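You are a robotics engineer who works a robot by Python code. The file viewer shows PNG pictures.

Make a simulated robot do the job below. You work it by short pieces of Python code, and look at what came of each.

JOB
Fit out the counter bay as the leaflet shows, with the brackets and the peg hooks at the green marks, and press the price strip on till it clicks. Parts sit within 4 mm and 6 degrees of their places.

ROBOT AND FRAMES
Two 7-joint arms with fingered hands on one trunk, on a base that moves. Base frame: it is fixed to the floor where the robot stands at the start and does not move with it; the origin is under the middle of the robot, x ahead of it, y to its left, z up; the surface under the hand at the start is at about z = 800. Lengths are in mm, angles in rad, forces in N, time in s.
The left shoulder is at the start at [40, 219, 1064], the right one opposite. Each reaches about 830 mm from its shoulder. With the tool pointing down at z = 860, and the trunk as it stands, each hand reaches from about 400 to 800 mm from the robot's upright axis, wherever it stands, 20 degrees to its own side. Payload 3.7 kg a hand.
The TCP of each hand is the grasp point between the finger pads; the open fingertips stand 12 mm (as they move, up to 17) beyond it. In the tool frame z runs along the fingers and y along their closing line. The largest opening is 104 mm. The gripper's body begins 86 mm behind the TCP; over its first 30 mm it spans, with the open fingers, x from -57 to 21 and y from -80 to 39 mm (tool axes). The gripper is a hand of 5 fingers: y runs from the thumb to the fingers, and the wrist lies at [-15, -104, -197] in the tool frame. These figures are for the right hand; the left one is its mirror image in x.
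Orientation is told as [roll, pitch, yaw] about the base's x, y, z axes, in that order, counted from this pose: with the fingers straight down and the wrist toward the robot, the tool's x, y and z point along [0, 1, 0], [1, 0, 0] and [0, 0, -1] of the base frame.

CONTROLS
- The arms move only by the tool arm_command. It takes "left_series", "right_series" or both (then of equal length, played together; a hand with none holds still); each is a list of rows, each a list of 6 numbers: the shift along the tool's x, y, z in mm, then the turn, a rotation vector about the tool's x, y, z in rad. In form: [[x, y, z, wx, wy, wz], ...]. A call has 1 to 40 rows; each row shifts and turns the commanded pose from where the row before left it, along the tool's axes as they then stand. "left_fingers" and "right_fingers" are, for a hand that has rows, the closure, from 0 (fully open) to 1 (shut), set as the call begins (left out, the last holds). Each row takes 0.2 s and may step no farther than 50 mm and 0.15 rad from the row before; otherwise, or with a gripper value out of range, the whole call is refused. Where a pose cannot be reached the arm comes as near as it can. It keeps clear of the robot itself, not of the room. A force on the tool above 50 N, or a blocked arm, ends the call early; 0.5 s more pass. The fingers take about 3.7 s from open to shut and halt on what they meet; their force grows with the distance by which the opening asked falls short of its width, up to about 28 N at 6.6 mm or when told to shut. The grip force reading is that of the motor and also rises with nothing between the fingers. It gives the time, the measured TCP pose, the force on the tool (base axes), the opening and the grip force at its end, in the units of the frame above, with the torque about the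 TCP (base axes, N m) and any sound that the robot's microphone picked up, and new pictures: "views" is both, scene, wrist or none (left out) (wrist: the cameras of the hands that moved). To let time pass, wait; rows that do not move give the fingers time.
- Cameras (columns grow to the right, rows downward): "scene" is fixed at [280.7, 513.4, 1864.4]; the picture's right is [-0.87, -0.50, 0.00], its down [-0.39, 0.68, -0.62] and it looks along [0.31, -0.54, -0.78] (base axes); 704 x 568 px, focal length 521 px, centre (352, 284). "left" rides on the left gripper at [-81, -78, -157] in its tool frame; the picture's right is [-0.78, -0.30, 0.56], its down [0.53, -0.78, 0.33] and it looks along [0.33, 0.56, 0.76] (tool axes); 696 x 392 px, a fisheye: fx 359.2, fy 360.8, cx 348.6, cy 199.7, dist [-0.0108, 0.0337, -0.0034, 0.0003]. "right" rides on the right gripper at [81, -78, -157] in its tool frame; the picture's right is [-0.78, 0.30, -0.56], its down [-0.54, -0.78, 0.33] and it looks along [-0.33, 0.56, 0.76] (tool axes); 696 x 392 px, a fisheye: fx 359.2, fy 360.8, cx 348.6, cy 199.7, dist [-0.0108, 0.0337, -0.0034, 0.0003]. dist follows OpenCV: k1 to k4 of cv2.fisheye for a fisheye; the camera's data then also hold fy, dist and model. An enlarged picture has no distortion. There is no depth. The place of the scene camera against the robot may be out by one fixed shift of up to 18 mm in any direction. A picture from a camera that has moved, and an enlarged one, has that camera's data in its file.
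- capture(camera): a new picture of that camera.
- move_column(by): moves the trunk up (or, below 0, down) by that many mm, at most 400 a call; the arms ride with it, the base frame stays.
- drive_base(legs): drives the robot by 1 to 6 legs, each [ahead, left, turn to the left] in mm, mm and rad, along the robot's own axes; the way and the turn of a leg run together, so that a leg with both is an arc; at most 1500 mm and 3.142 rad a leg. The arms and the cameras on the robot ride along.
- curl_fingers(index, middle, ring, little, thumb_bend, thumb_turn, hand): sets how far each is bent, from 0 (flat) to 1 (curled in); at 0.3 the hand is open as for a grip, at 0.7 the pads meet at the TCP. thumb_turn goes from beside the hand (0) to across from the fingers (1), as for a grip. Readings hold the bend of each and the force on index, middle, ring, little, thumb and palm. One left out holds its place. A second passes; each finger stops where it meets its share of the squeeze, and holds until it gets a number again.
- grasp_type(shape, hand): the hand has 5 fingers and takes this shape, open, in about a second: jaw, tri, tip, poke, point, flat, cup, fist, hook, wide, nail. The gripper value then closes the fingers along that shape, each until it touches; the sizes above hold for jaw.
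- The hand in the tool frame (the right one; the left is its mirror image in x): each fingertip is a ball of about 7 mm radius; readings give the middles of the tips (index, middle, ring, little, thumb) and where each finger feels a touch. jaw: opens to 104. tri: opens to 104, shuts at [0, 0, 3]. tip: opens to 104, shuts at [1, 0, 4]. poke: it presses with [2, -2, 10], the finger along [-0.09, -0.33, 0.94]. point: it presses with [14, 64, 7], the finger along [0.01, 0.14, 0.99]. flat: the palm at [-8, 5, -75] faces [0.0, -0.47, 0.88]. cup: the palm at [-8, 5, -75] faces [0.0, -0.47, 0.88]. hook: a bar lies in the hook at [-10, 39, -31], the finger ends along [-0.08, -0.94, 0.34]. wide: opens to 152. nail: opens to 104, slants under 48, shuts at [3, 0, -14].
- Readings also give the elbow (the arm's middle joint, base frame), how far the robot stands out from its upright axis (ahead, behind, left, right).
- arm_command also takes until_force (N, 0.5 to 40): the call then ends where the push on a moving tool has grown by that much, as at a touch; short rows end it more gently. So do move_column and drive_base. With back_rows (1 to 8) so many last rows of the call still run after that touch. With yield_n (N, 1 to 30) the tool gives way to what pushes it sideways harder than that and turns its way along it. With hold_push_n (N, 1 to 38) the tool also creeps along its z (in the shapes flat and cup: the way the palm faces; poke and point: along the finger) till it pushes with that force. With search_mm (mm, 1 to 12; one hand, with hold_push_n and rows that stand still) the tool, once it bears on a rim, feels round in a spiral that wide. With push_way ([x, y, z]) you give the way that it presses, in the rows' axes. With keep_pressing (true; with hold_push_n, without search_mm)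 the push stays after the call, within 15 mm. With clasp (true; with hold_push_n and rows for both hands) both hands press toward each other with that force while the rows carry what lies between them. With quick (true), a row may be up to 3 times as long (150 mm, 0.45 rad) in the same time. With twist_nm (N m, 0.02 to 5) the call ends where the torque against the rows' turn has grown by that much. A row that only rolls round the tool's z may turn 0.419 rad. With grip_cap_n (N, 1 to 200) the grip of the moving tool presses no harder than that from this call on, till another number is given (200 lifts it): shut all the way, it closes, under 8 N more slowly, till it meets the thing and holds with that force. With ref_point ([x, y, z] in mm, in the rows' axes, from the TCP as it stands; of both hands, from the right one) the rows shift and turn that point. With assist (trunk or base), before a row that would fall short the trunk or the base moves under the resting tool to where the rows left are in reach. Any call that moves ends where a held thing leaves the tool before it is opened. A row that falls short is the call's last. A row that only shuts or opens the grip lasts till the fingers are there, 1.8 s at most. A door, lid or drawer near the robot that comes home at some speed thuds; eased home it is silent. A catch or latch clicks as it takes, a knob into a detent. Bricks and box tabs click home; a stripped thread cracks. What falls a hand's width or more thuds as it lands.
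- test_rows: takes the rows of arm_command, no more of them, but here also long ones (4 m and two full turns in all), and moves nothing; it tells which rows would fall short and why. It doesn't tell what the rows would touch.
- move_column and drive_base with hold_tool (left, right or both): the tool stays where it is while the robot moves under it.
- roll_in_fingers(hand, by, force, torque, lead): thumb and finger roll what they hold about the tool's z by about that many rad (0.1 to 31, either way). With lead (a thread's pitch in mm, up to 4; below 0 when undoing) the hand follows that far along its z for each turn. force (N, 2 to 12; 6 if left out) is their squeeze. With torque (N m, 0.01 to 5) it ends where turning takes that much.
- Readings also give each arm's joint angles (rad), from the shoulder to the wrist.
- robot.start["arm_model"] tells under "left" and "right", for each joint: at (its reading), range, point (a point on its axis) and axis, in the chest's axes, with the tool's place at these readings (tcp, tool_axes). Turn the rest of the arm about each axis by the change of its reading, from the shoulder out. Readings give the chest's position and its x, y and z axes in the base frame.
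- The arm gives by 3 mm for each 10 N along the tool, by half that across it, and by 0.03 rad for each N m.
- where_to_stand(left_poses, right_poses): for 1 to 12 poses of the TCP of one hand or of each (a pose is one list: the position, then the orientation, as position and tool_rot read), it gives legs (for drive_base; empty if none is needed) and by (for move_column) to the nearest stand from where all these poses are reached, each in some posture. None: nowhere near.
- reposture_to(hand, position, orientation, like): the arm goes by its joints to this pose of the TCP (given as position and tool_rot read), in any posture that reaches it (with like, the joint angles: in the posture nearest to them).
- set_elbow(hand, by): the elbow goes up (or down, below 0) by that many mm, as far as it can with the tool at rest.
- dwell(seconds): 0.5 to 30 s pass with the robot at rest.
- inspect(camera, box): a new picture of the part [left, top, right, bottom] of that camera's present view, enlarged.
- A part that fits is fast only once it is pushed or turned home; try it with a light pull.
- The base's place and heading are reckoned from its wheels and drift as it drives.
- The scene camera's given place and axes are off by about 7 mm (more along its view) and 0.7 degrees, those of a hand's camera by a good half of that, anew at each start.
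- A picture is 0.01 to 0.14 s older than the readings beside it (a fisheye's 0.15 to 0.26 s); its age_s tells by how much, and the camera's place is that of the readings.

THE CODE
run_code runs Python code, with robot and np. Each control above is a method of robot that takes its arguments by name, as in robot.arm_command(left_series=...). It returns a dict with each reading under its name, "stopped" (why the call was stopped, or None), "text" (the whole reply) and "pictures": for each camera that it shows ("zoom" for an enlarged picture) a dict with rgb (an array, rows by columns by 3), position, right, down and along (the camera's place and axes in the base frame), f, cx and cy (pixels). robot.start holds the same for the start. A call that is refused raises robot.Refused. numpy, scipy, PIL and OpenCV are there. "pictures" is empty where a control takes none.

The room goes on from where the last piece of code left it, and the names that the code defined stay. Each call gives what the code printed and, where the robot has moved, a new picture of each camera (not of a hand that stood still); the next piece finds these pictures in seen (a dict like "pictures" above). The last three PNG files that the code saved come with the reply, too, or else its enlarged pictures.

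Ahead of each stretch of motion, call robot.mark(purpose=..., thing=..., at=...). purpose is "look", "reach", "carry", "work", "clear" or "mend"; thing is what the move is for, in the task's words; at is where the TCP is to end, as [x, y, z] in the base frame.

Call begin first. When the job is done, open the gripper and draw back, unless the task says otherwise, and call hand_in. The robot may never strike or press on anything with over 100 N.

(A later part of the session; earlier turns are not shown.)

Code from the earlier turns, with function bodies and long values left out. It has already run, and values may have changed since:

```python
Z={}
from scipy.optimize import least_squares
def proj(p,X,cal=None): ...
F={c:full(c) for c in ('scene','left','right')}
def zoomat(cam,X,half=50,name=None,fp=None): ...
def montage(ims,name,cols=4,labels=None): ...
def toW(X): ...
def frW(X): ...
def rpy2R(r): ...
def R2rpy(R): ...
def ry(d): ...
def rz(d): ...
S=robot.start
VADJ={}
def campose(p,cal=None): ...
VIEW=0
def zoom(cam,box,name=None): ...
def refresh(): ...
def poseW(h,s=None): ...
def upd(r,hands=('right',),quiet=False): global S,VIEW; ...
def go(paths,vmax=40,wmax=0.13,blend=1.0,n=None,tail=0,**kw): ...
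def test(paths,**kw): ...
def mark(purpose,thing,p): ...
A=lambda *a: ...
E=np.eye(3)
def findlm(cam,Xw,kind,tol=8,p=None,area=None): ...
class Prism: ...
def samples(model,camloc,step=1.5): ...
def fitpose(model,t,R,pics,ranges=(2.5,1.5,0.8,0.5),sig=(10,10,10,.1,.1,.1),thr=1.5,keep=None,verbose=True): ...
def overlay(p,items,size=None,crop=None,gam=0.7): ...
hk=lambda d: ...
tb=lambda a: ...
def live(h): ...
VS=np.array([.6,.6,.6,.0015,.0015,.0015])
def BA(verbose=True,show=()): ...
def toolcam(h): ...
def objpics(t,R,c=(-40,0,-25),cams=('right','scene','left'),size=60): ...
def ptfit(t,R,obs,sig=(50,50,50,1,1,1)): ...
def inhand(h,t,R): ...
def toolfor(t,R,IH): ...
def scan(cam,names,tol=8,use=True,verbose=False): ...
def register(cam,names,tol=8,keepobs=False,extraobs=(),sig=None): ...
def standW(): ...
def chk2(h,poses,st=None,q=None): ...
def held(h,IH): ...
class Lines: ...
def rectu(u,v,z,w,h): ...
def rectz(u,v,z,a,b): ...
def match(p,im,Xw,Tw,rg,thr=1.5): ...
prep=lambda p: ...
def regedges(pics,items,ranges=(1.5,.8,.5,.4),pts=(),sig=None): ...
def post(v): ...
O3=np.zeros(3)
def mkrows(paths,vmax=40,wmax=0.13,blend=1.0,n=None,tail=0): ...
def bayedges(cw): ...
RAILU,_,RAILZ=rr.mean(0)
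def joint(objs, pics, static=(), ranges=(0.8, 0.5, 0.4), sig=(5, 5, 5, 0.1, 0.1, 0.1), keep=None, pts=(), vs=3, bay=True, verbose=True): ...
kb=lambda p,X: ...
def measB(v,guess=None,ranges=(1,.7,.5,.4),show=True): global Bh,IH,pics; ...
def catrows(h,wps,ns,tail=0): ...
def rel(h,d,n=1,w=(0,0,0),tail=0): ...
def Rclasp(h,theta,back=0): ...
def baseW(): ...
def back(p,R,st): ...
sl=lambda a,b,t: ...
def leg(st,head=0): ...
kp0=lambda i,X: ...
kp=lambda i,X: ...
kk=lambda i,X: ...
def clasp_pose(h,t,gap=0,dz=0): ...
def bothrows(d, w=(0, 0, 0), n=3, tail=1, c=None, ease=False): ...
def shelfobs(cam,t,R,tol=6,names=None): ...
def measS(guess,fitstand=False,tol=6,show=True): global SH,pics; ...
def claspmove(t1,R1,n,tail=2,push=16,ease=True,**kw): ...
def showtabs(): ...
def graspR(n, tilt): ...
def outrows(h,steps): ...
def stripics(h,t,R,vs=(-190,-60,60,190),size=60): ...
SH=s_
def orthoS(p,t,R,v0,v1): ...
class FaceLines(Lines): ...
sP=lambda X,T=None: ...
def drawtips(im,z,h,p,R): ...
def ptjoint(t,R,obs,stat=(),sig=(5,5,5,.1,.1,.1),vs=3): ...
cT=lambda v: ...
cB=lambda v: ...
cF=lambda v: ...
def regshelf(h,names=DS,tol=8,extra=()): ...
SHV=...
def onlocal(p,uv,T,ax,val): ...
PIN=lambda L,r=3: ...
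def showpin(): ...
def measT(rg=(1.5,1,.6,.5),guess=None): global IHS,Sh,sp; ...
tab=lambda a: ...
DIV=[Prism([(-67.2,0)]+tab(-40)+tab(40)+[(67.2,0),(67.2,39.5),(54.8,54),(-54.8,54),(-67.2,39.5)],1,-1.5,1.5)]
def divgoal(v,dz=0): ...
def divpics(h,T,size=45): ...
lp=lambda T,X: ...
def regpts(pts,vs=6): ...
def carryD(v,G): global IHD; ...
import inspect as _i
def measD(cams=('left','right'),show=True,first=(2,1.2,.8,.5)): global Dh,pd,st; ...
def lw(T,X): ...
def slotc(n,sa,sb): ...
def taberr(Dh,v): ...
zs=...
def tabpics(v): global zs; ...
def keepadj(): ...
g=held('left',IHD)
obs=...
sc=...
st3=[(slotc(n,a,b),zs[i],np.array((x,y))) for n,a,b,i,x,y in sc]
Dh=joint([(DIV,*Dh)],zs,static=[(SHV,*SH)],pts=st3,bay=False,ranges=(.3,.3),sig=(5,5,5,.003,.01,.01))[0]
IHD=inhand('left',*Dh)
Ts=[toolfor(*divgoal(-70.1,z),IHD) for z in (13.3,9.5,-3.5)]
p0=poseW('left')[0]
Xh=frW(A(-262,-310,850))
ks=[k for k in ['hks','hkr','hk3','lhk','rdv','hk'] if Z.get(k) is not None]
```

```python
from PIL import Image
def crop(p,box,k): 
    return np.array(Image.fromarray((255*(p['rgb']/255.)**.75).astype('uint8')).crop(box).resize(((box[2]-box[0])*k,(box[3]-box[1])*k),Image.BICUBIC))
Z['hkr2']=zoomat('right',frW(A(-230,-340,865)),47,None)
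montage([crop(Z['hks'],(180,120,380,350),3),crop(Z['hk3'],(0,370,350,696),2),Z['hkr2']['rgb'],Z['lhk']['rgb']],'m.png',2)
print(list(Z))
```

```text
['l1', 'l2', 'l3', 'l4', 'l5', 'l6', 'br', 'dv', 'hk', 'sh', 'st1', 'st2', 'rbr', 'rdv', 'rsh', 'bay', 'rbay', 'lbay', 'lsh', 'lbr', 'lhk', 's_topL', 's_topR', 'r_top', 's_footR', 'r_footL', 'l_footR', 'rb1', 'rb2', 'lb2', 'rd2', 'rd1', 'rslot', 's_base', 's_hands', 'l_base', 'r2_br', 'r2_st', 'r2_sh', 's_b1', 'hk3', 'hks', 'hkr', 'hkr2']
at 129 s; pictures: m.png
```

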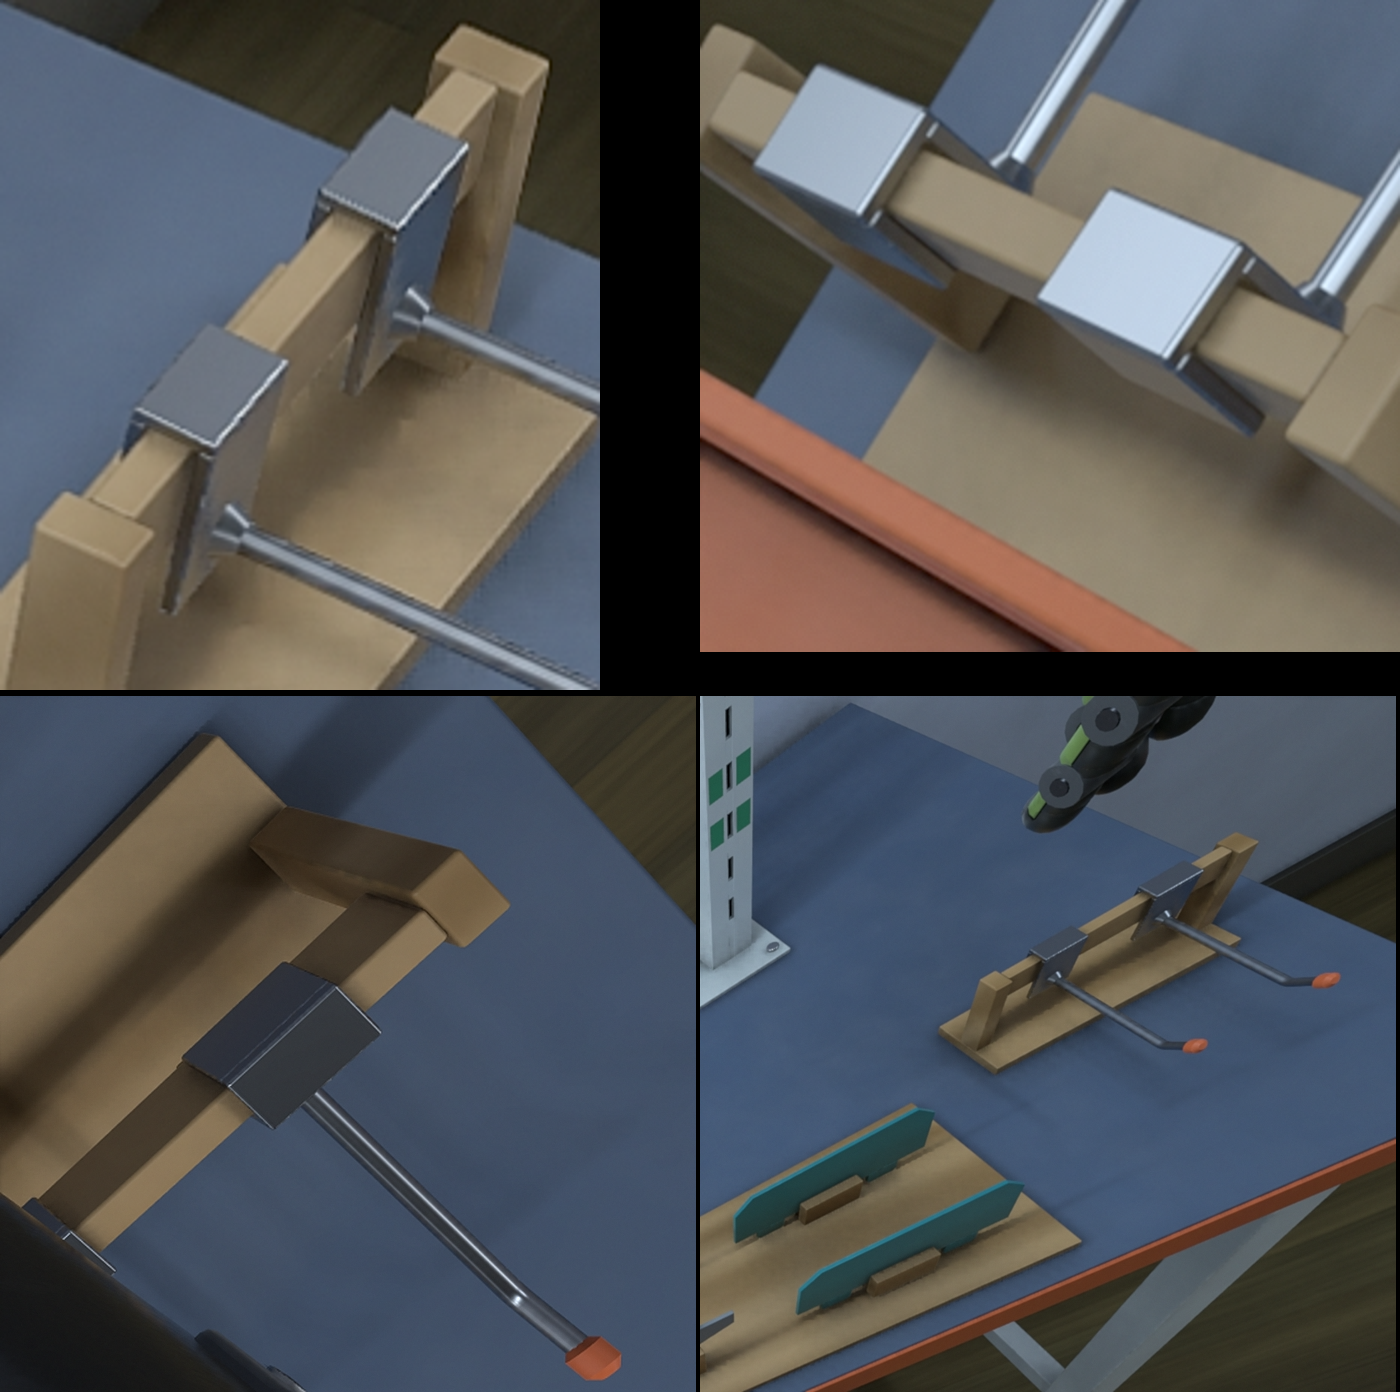

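```python
sx=lambda x,y:(Z['hks'],np.array((180+x/3,120+y/3)))
lx=lambda x,y:(Z['hk3'],np.array(((x-700)/2,370+y/2)))
rx_=lambda x,y:(Z['hkr2'],np.array((x,y-696.)))
HO=[(0,'BL',*sx(135,409)),(0,'FL',*sx(216,448)),(0,'FR',*sx(288,364)),(0,'BR',*sx(212,324)),(0,'fL',*sx(172,613)),(0,'rod',*sx(228,527)),
(1,'BL',*sx(319,192)),(1,'FL',*sx(396,229)),(1,'FR',*sx(469,146)),(1,'BR',*sx(392,108)),(1,'fL',*sx(354,395)),(1,'rod',*sx(410,310)),
(0,'bend',Z['hks'],np.array((422,373))),(1,'bend',Z['hks'],np.array((479,297))),(0,'tip',Z['hks'],np.array((461,369))),(1,'tip',Z['hks'],np.array((519,293))),
(0,'FR',*lx(1111,190)),(0,'FL',*lx(1241,243)),(0,'BL',*lx(1167,361)),(0,'BR',*lx(1039,298)),(0,'bL',*lx(1250,436)),(0,'bR',*lx(1128,378)),
(1,'FR',*lx(816,66)),(1,'FL',*lx(927,109)),(1,'BL',*lx(863,215)),(1,'BR',*lx(755,164)),(1,'bL',*lx(942,289)),
(0,'bend',Z['hk3'],np.array((547,164))),(1,'bend',Z['hk3'],np.array((359,129))),(0,'tip',Z['hk3'],np.array((572,52))),(1,'tip',Z['hk3'],np.array((375,29))),
(1,'BR',*rx_(335,985)),(1,'FR',*rx_(382,1032)),(1,'FL',*rx_(274,1129)),(1,'BL',*rx_(226,1087)),(1,'bR',*rx_(286,961)),(1,'bL',*rx_(181,1061)),(1,'bend',*rx_(517,1301)),(1,'tip',*rx_(594,1358))]
def hookpts(d):
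    w,dp,Lf,Lb,zr,Lr,zb,Lt,zt=d
    return dict(FL=(0,w,0),FR=(0,-w,0),BL=(dp,w,0),BR=(dp,-w,0),fL=(0,w,-Lf),fR=(0,-w,-Lf),bL=(dp,w,-Lb),bR=(dp,-w,-Lb),rod=(0,0,-zr),bend=(-Lr,0,-zb),tip=(-Lt,0,-zt))
cams=['scene','left','right']
def res(x):
    H=hookpts(x[:9]);r=[]
    for i,n,p,uv in HO:
        t=x[9+3*i:12+3*i];R=rz(x[15+i])@ry(x[17])
        r.append((proj(p,frW(t+R@np.array(H[n])))+x[18+2*cams.index(p['cam']):][:2]-uv)*(1 if p['cam']=='scene' else .6))
    return np.concatenate(r+[x[18:20]/.5,x[20:]/8])
s=least_squares(res,np.r_[13,16,40,22,25,80,25,97,12,-233,-281,870,-233,-341,870,0,0,0,np.zeros(6)]);x=s.x
print(x[:9],x[9:15],x[15:18],x[18:]);print(abs(s.fun).max())
HD=x[:9].copy();HP=hookpts(HD);HK=[(x[9+3*i:12+3*i].copy(),rz(x[15+i])@ry(x[17])) for i in (0,1)]
zl=zoom('scene',[165,355,235,420],'l6.png')
zr=objpics(O3,E,c=(5,-120,1180),cams=('right','scene'),size=45)+objpics(O3,E,c=(5,120,1180),cams=('scene',),size=45)+objpics(O3,E,c=(5,-160,1180),cams=('left',),size=45)
montage([p['rgb'] for p in zr],'m.png',2)
```

```text
[ 11.83  14.06  35.66  18.16  25.83  86.92  23.   102.91  10.89] [-227.56 -280.29  874.06 -227.43 -339.98  874.3 ] [-0.38 -0.31 -2.09] [-0.05  0.12 -2.49 -0.56  6.4   4.41]
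3.0420021768041576
at 129 s; pictures: l6.png, m.png
```

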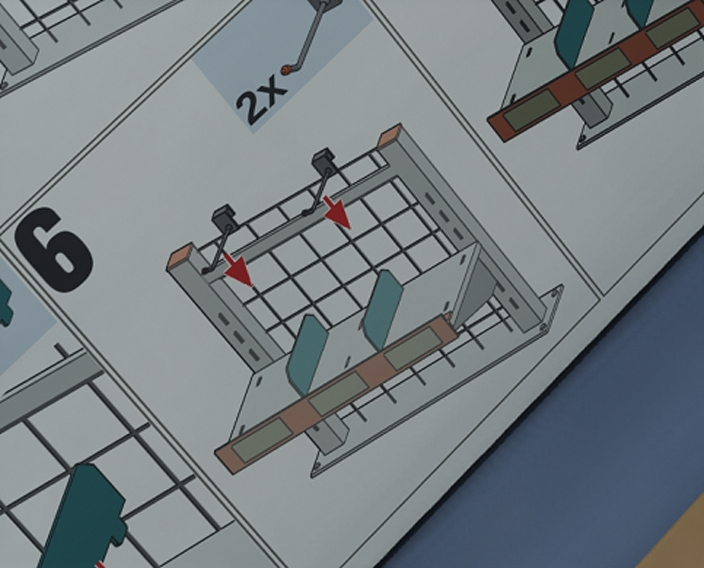

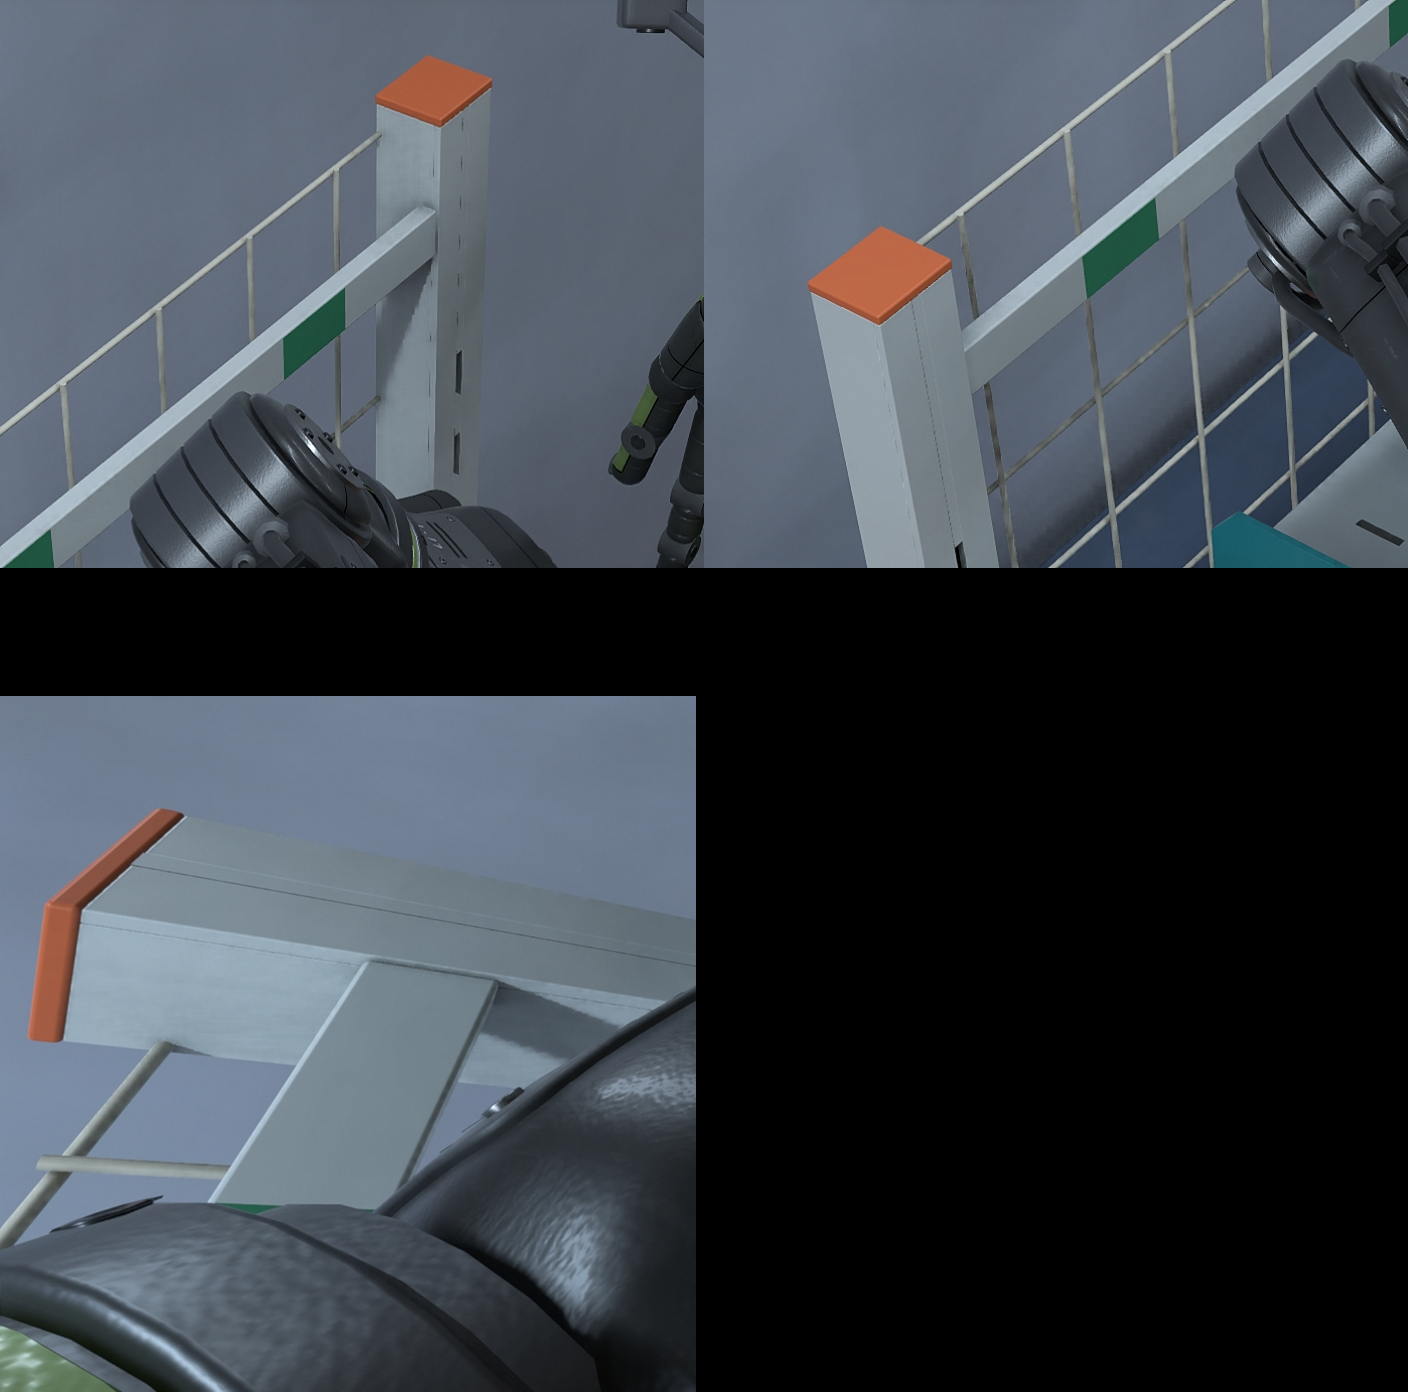

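```python
print(RAILU,RAILZ)
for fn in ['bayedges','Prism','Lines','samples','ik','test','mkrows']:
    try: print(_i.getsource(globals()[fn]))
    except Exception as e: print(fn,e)
def nrm(a): return a/np.linalg.norm(a)
def hookIH(tau=20,phi=32,sl_=.15,x=-29):
    d=nrm(A(1,sl_,np.tan(np.radians(tau))));w=A(-15,-104,-197);w=nrm(w-d*(w@d))
    Mt=np.c_[d,w,np.cross(d,w)];dw=nrm(A(1,0,-.03));ww=A(0,-np.sin(np.radians(phi)),np.cos(np.radians(phi)));ww=nrm(ww-dw*(ww@dw))
    Mh=np.c_[dw,ww,np.cross(dw,ww)];R=Mt@Mh.T
    return A(1,0,3)-R@A(x,0,-24.9),R
def hookgoal(v,dz=0,du=0): return A(RAILU-2.8+du,v,1189.5+dz),E.copy()
for tau,phi in [(15,32),(20,32),(20,38),(25,32)]:
    IH=hookIH(tau,phi);print('==',tau,phi,np.degrees(R2rpy(toolfor(*HK[1],IH)[1])))
    chk2('right',[toolfor(*HK[1],IH),toolfor(*HK[0],IH),toolfor(*hookgoal(-90,22),IH),toolfor(*hookgoal(90,22),IH)])
```

```text
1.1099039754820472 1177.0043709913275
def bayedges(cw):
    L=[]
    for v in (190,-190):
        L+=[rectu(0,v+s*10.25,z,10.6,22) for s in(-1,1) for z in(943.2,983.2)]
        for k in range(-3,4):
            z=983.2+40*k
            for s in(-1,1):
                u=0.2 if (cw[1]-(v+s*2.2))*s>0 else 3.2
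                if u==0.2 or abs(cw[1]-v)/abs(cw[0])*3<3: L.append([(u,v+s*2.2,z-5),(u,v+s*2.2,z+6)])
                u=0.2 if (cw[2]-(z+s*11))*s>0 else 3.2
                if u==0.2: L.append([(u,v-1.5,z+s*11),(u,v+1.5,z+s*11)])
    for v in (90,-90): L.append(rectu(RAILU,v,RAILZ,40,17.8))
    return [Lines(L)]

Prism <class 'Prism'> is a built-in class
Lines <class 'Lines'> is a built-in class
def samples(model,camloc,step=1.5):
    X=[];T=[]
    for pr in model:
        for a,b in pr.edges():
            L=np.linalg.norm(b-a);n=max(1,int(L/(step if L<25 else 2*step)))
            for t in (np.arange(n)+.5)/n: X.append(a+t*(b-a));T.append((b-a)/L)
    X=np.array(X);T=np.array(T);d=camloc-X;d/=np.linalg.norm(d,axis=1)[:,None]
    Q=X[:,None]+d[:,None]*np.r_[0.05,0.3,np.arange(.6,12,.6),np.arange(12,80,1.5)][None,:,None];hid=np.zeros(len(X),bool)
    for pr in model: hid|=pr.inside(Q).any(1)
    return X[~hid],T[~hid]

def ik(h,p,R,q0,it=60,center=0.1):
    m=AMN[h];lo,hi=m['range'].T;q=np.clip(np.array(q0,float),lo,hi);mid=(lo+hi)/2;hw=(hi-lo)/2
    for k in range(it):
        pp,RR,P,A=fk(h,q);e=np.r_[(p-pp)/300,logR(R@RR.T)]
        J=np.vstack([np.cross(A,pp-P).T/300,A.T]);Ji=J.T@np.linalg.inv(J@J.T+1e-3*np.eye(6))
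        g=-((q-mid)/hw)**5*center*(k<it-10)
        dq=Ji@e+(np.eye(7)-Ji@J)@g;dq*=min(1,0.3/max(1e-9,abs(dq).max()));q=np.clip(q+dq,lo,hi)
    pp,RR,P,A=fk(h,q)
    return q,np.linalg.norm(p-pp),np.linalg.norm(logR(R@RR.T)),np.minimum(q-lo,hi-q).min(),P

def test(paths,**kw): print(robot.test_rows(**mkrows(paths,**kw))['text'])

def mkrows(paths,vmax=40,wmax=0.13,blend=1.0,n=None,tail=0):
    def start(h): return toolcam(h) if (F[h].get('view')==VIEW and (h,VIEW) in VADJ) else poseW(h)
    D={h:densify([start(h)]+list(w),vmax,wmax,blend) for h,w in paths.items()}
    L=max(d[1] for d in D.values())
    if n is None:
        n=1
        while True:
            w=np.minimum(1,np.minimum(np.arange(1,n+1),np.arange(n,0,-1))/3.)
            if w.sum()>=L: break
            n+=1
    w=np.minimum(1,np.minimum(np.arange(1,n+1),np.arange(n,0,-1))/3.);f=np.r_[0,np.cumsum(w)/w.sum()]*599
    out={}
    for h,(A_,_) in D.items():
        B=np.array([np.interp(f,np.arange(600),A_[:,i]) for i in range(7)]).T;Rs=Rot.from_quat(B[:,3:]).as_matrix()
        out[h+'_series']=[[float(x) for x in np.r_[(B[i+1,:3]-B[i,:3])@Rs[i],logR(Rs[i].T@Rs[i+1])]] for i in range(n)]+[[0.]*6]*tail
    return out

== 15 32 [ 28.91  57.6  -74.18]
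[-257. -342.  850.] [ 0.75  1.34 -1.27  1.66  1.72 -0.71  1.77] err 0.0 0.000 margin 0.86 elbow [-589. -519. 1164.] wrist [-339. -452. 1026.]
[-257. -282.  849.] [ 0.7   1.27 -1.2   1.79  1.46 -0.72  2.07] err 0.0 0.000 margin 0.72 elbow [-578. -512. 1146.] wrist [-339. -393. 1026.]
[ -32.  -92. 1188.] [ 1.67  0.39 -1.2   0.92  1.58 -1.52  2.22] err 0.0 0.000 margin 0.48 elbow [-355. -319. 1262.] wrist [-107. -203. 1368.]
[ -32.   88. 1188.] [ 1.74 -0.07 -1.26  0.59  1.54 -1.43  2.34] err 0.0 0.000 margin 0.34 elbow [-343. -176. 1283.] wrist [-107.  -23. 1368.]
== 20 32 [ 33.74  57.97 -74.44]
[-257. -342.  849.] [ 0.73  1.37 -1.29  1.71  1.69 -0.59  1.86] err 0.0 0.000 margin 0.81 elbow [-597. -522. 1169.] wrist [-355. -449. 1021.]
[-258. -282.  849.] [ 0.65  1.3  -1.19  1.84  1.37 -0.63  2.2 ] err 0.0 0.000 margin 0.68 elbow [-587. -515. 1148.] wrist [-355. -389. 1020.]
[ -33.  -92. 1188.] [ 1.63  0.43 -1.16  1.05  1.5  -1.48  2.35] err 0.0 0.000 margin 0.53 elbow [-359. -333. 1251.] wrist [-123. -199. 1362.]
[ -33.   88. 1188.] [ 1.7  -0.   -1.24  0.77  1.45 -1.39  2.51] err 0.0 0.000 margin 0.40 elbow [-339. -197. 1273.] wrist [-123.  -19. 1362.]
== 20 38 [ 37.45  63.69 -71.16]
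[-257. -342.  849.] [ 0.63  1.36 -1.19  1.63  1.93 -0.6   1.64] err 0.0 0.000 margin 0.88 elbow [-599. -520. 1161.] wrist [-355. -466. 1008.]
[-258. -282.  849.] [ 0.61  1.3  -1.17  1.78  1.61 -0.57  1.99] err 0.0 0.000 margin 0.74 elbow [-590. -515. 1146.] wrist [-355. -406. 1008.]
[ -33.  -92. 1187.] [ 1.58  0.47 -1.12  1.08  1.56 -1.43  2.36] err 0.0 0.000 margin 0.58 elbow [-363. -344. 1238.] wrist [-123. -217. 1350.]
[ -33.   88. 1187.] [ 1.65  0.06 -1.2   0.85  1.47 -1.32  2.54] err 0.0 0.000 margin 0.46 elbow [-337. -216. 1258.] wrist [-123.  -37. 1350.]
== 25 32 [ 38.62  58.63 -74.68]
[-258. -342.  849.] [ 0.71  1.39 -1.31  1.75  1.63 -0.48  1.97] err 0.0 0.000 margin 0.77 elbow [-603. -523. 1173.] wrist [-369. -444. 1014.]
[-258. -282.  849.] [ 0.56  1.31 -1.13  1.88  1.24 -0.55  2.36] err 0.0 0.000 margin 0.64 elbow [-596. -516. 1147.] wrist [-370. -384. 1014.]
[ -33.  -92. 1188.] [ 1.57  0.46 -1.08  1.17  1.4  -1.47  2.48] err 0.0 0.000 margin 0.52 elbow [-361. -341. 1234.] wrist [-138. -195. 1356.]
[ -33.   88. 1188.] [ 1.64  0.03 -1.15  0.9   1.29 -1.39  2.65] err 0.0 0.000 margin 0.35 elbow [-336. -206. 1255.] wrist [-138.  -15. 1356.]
at 129 s; pictures: none, as the robot has not moved
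```

```python
IHK0=hookIH(18,33)
def camL(p,R,X):
    c=p+R@A(-81,-78,-157);Rc=R@np.array([[-.78,-.30,.56],[.53,-.78,.33],[.33,.56,.76]]).T;q=(np.array(X,float)-c)@Rc
    r=np.hypot(q[0],q[1]);t=np.arctan2(r,q[2]);return c,(q[:2]/r*t*360+[348,200]).round()
pL,RL=poseW('left')
for rpy in [(14,-5,-108),(30,-20,-90),(40,-20,-70),(45,-10,-60),(30,-30,-70),(30,-10,-50),(45,-25,-45),(50,-10,-30)]:
    R=rpy2R(np.radians(rpy));p=A(-270,250,1090)
    print(rpy,camL(p,R,(0,90,1186)),camL(p,R,(0,-90,1186))[1],'wrist',(p+R@A(15,-104,-197)).round())
```

```text
(14, -5, -108) (array([-353.28,  370.93, 1215.44]), array([104., 322.])) [114. 228.] wrist [-264.  375. 1275.]
(30, -20, -90) (array([-418.65,  355.95, 1153.03]), array([205., 244.])) [235. 157.] wrist [-356.  409. 1222.]
(40, -20, -70) (array([-456.19,  285.06, 1127.41]), array([253., 166.])) [280.  68.] wrist [-430.  354. 1205.]
(45, -10, -60) (array([-458.82,  240.46, 1129.38]), array([232., 133.])) [242.  22.] wrist [-446.  297. 1220.]
(30, -30, -70) (array([-449.11,  307.49, 1133.68]), array([260., 169.])) [307.  82.] wrist [-412.  389. 1192.]
(30, -10, -50) (array([-443.9 ,  225.99, 1170.47]), array([211.,  85.])) [245. -28.] wrist [-421.  297. 1247.]
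(45, -25, -45) (array([-455.05,  197.05, 1105.74]), array([297.,  67.])) [327. -47.] wrist [-472.  270. 1182.]
(50, -10, -30) (array([-428.54,  142.54, 1114.73]), array([231.,  13.])) [ 234. -121.] wrist [-450.  191. 1208.]
at 129 s; pictures: none, as the robot has not moved
```

```python
for rpy in [(30,-25,-75),(30,-25,-68),(25,-30,-70),(20,-25,-75),(20,-35,-70)]:
    R=rpy2R(np.radians(rpy));p=A(-205,270,1140)
    print(rpy,camL(p,R,(0,90,1186)),camL(p,R,(0,-90,1186))[1],'wrist',(p+R@A(15,-104,-197)).round())
LP=(A(-205,270,1140),rpy2R(np.radians((25,-28,-70))))
pathL=[(pL+A(0,0,45),RL),(pL+A(-20,8,80),RL),(A(-170,110,1135),sl(RL,LP[1],.5)),LP]
GH=toolfor(*HK[1],IHK0);pR,RR=poseW('right')
pathR=[(pR+A(-25,-45,5),sl(RR,GH[1],.15)),(GH[0]+A(-3,-28,148),GH[1])]
chk2('left',pathL);chk2('right',pathR)
test({'left':pathL,'right':pathR})
```

```text
(30, -25, -75) (array([-377.32,  338.78, 1193.56]), array([285., 163.])) [320.  74.] wrist [-331.  412. 1257.]
(30, -25, -68) (array([-384.42,  317.27, 1193.56]), array([295., 139.])) [333.  45.] wrist [-348.  395. 1257.]
(25, -30, -70) (array([-377.92,  336.45, 1194.58]), array([298., 153.])) [344.  68.] wrist [-333.  418. 1248.]
(20, -25, -75) (array([-361.79,  353.6 , 1215.64]), array([263., 166.])) [304.  82.] wrist [-302.  425. 1268.]
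(20, -35, -70) (array([-372.34,  350.23, 1193.42]), array([302., 163.])) [355.  86.] wrist [-322.  434. 1236.]
[ -84.  -75. 1073.] [ 1.51 -0.06 -1.11  0.53  1.8  -1.37 -1.44] err 0.0 0.000 margin 0.34 elbow [-335.  184. 1216.] wrist [ -77.   50. 1258.]
[-104.  -67. 1108.] [ 1.52  0.04 -1.07  0.76  1.77 -1.39 -1.27] err 0.0 0.000 margin 0.44 elbow [-332.  216. 1217.] wrist [ -97.   58. 1293.]
[-170.  110. 1135.] [ 1.23  0.79 -0.87  1.73  1.73 -1.13 -0.82] err 0.0 0.000 margin 0.78 elbow [-424.  438. 1158.] wrist [-230.  260. 1289.]
[-205.  270. 1140.] [ 0.64  1.36 -0.42  1.97  2.01 -0.72 -0.94] err 0.0 0.000 margin 0.54 elbow [-589.  533. 1178.] wrist [-332.  414. 1254.]
[-111. -241. 1060.] [ 1.45  0.85 -1.3   1.23  1.78 -1.45  1.97] err 0.0 0.000 margin 0.56 elbow [-433. -442. 1205.] wrist [-153. -362. 1244.]
[-260. -370.  997.] [ 1.06  1.57 -1.24  1.82  1.87 -0.97  1.83] err 0.0 0.000 margin 0.70 elbow [-635. -531. 1223.] wrist [-351. -481. 1169.]
every row is in reach
left fingertips at the last pose, as now bent (base frame): [[645.0, 1.0, 1133.0], [655.0, 9.0, 1138.0], [667.0, 22.0, 1145.0], [674.0, 30.0, 1161.0], [645.0, 14.0, 1131.0]]
right fingertips at the last pose, as now bent (base frame): [[550.0, -694.0, 927.0], [532.0, -689.0, 910.0], [510.0, -683.0, 913.0], [482.0, -675.0, 932.0], [563.0, -701.0, 978.0]]
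at 129 s; pictures: scene
```

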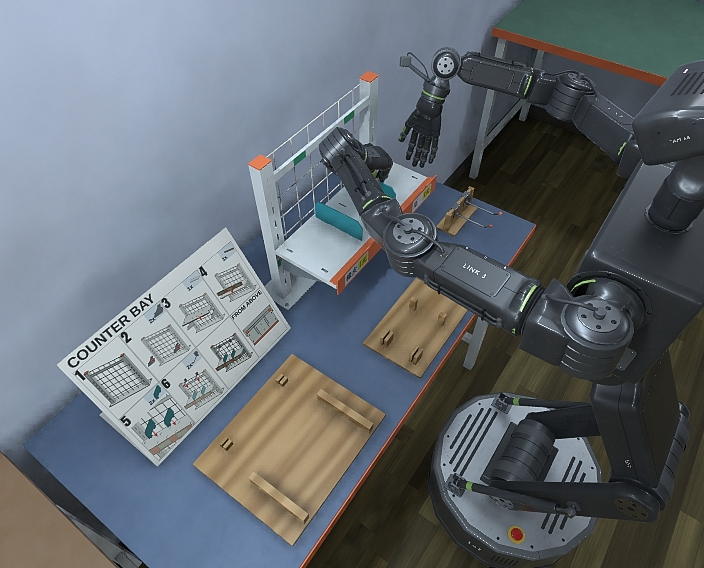

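```python
for c in F: print(c,[proj(F[c],frW(A(-635,-600,z))).round() for z in (0,800,1200)])
montage([(255*(F[c]['rgb']/255.)**.7).astype('uint8') for c in ('right','left')],'m.png',2)
```

```text
scene [array([552., 359.]), array([632., 219.]), array([703.,  94.])]
left [array([583.,  83.]), array([462., -98.]), array([ 313., -236.])]
right [array([556.,  72.]), array([741., 161.]), array([953., 311.])]
at 129 s; pictures: m.png
```

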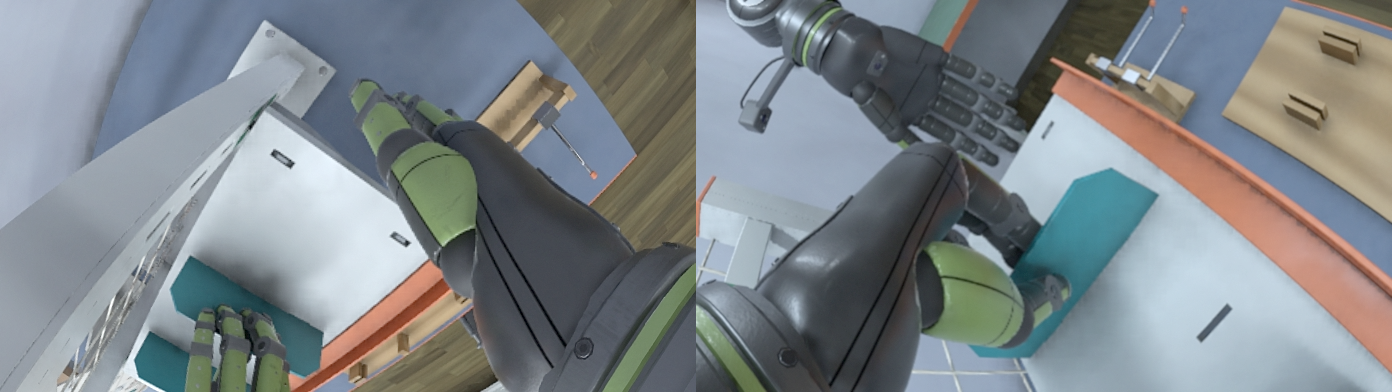

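```python
LP=(A(-205,270,1140),rpy2R(np.radians((28,-23,-68))))
mark('clear','second divider',LP[0])
upd(robot.arm_command(left_series=[[0.]*6],left_fingers=0.72),['left'])
assert S['left_width']>18
pL,RL=poseW('left')
pathL=[(pL+A(0,0,45),RL),(pL+A(-20,8,80),RL),(A(-170,110,1135),sl(RL,LP[1],.5)),LP]
mark('reach','peg hook',GH[0])
go({'left':pathL,'right':pathR},vmax=34,wmax=0.13,blend=0.8)
upd(robot.grasp_type(shape='jaw',hand='right'),['right'])
print(S['right_fingertips'])
refresh()
def box(x0,x1,y0,y1,z0,z1):
    L=[]
    for y in (y0,y1): L.append([(x0,y,z0),(x1,y,z0),(x1,y,z1),(x0,y,z1),(x0,y,z0)])
    return L
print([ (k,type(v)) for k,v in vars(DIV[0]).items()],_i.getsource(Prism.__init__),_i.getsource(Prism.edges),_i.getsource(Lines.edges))
pd=objpics(*HK[1],c=(-35,20,-15),cams=('right',),size=90)+objpics(*divgoal(-70,0),c=(0,0,20),cams=('scene','right','left'),size=90)
montage([overlay(p,[(DIV,*divgoal(-70,0))]) for p in pd],'m.png',2)
```

```text
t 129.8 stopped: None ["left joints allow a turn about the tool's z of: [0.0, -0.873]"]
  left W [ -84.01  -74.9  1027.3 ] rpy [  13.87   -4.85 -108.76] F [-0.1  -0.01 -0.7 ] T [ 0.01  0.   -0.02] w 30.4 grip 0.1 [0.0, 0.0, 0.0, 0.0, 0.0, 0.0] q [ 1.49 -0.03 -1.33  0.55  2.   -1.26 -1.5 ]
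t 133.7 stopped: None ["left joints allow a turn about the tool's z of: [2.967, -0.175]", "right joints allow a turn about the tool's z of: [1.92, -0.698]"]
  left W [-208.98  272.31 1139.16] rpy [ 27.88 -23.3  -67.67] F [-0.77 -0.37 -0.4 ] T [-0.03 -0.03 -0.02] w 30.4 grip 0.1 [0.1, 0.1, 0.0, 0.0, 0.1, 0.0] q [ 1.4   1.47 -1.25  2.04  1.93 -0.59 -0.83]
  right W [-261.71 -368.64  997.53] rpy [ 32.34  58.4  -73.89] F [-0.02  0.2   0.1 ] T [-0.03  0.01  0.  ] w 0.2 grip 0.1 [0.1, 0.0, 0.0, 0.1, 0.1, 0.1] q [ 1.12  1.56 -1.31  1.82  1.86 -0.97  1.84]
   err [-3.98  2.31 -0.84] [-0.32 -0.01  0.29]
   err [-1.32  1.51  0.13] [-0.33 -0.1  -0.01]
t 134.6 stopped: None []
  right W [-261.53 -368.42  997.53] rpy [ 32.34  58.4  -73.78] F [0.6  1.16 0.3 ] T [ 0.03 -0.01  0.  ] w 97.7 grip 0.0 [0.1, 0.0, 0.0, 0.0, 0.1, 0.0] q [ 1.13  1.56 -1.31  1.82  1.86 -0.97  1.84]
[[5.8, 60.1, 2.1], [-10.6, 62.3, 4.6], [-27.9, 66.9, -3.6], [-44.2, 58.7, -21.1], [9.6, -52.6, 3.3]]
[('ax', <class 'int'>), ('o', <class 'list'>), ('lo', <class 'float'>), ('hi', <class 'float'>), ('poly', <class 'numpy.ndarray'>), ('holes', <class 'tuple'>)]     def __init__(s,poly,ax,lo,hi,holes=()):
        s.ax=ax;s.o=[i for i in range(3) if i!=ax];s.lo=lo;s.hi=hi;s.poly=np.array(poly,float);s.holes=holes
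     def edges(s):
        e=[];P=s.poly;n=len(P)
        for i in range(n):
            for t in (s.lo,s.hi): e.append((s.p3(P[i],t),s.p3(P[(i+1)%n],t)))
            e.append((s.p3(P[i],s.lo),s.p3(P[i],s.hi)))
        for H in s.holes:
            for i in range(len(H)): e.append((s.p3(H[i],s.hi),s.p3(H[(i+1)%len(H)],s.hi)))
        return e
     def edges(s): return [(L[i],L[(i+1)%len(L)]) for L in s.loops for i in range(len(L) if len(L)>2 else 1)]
at 135 s; pictures: scene, right, left, m.png
```

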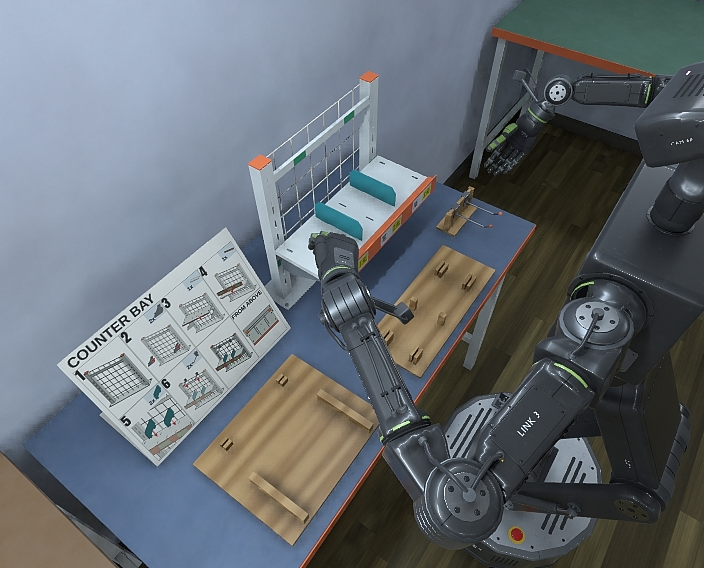

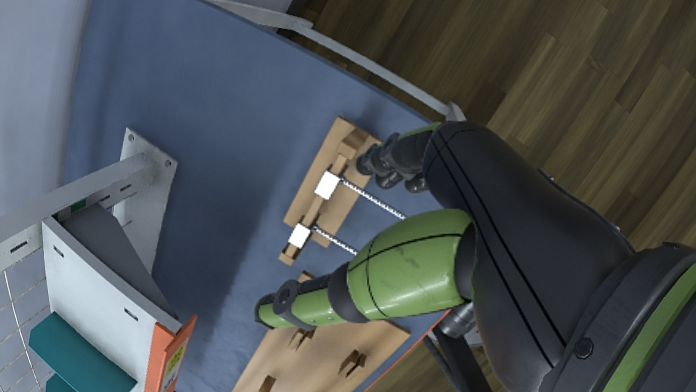

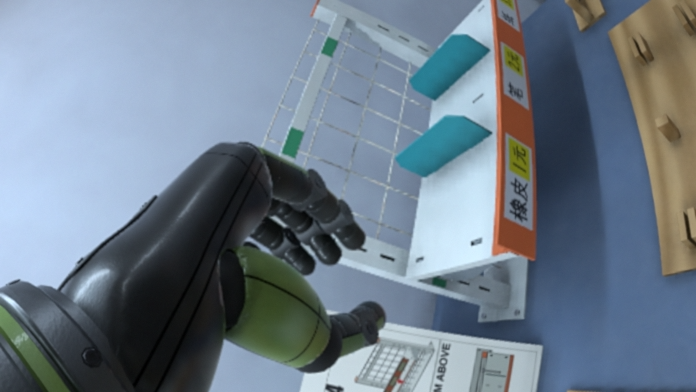

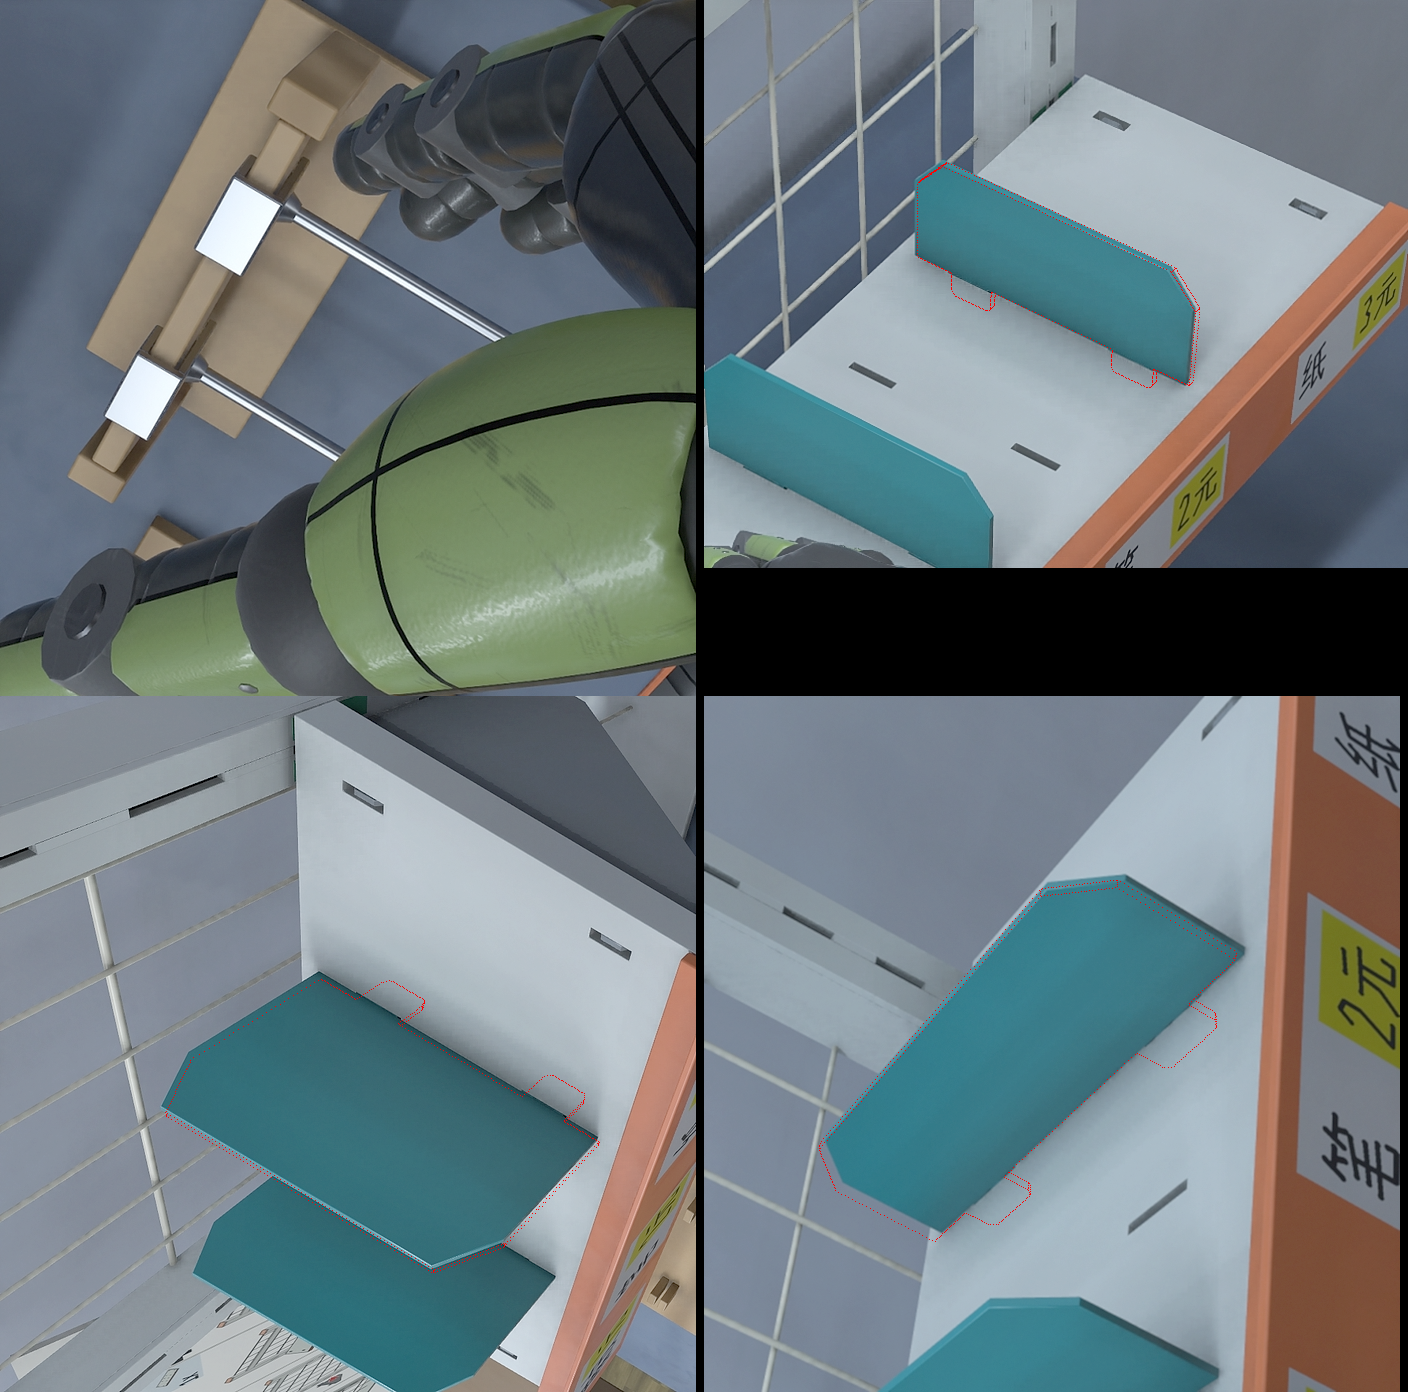

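```python
Z['sad2']=objpics(*HK[1],c=(4,0,-10),cams=('right',),size=20)[0];Z['sad1']=objpics(*HK[0],c=(4,0,-10),cams=('right',),size=20)[0]
Z['sadA']=pd[0]
montage([crop(Z['sad2'],(180,180,530,530),2),crop(Z['sad1'],(180,180,530,530),2)],'m.png',2)
print(toW(campose(Z['sad2'])[0]),Z['sad2']['f'])
```

```text
[-246.95 -473.22 1153.16] 2596.4
at 135 s; pictures: m.png
```

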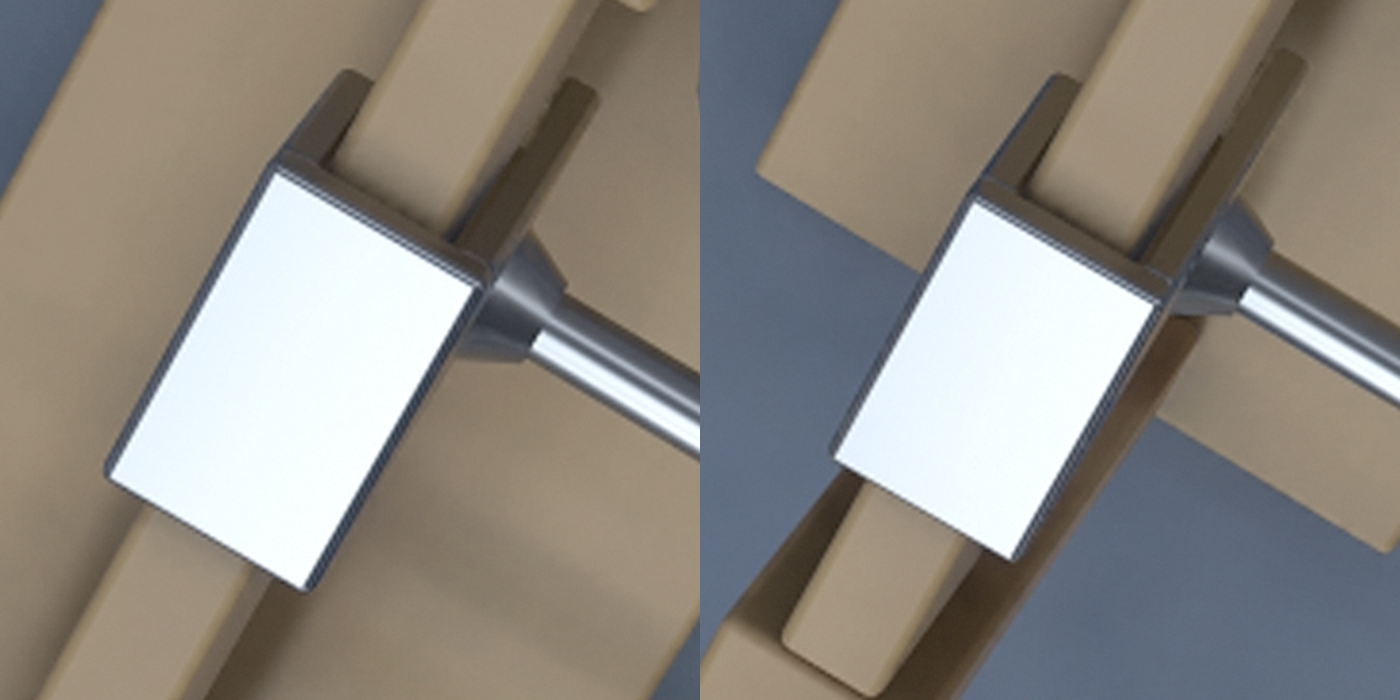

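```python
s2=lambda x,y:(Z['sad2'],np.array((180+x/2,180+y/2)));s1=lambda x,y:(Z['sad1'],np.array((180+(x-700)/2,180+y/2)))
HO2=HO+[(1,'BR',*s2(272,163)),(1,'FR',*s2(486,286)),(1,'FL',*s2(312,596)),(1,'BL',*s2(102,473)),(1,'bR',*s2(345,66)),(1,'fR',*s2(602,91)),
(0,'BR',*s1(973,192)),(0,'FR',*s1(1168,303)),(0,'FL',*s1(1017,565)),(0,'BL',*s1(827,455)),(0,'bR',*s1(1053,70)),(0,'fR',*s1(1309,62))]
ob=shelfobs('right',*SH,tol=8,names=['hRB','hRF']);print([o[0] for o in ob])
stt=[(frW(SH[0]+SH[1]@X),p,uv) for n,X,p,uv in ob]
key=('right',VIEW);V0=VIEW
def res(x):
    H=hookpts(x[:9]);r=[];VADJ[key]=x[24:]
    for i,n,p,uv in HO2:
        t=x[9+3*i:12+3*i];R=rz(x[15+i])@ry(x[17]);o=0 if p['view']==V0 else x[18+2*cams.index(p['cam']):][:2]
        r.append((proj(p,frW(t+R@np.array(H[n])))+o-uv)*(1 if p['cam']=='scene' else .6))
    return np.concatenate(r+[x[18:20]/.5,x[20:24]/8,x[24:]/(VS*[4,4,4,1.5,1.5,1.5])]+[(proj(p,X)-uv)/4 for X,p,uv in stt])
s=least_squares(res,np.r_[x[:24],np.zeros(6)],x_scale=np.r_[np.ones(27),.005,.005,.005]);x=s.x;res(x)
print(x[:9],x[9:15],x[15:18],x[18:24],x[24:27],np.degrees(x[27:]));print(abs(s.fun).max())
HD=x[:9].copy();HP=hookpts(HD);HK=[(x[9+3*i:12+3*i].copy(),rz(x[15+i])@ry(x[17])) for i in (0,1)]
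class Cyl:
    def __init__(s,a,b,r): s.a=np.array(a,float);s.b=np.array(b,float);s.r=r
    def edges(s):
        n=nrm(np.cross(s.b-s.a,CAMLOC-s.a));return [(s.a+k*n*s.r,s.b+k*n*s.r) for k in (-1,1)]
    def inside(s,Q):
        d=s.b-s.a;t=np.clip((Q-s.a)@d/(d@d),0,1);return np.linalg.norm(Q-s.a-t[...,None]*d,axis=-1)<s.r-.3
if 'samples0' not in globals(): samples0=samples
def samples(model,camloc,step=1.5):
    global CAMLOC
    CAMLOC=camloc;return samples0(model,camloc,step)
w,dp,Lf,Lb,zr,Lr,zb,Lt,zt=HD
rodp=lambda x:A(x,0,-zr+(zr-zb)*(-x/Lr))
HOOK=[Prism([(0,0),(dp,0),(dp,-Lb),(dp-2.5,-Lb),(dp-2.5,-2.5),(2.5,-2.5),(2.5,-Lf),(0,-Lf)],1,-w,w),Cyl(rodp(-6),rodp(-Lr+2),2.5),Cyl(rodp(-Lr),A(-Lt+4,0,-zt-3),2.5)]
pp=[Z['sadA'],Z['hks'],Z['hk3'],Z['hkr2']]
montage([overlay(p,[(HOOK,*HK[0]),(HOOK,*HK[1])]) for p in pp],'m.png',2)
```

```text
['hRB', 'hRF']
[ 11.79  14.31  36.07  18.    25.82  86.84  22.08 102.68   9.84] [-227.87 -279.57  874.81 -227.99 -339.45  874.82] [-0.28 -0.28 -2.68] [-0.08  0.2  -2.71  1.13  6.01  0.52] [-2.21 -0.22 -0.03] [-0.09  0.03 -0.2 ]
3.4315193811561358
at 135 s; pictures: m.png
```

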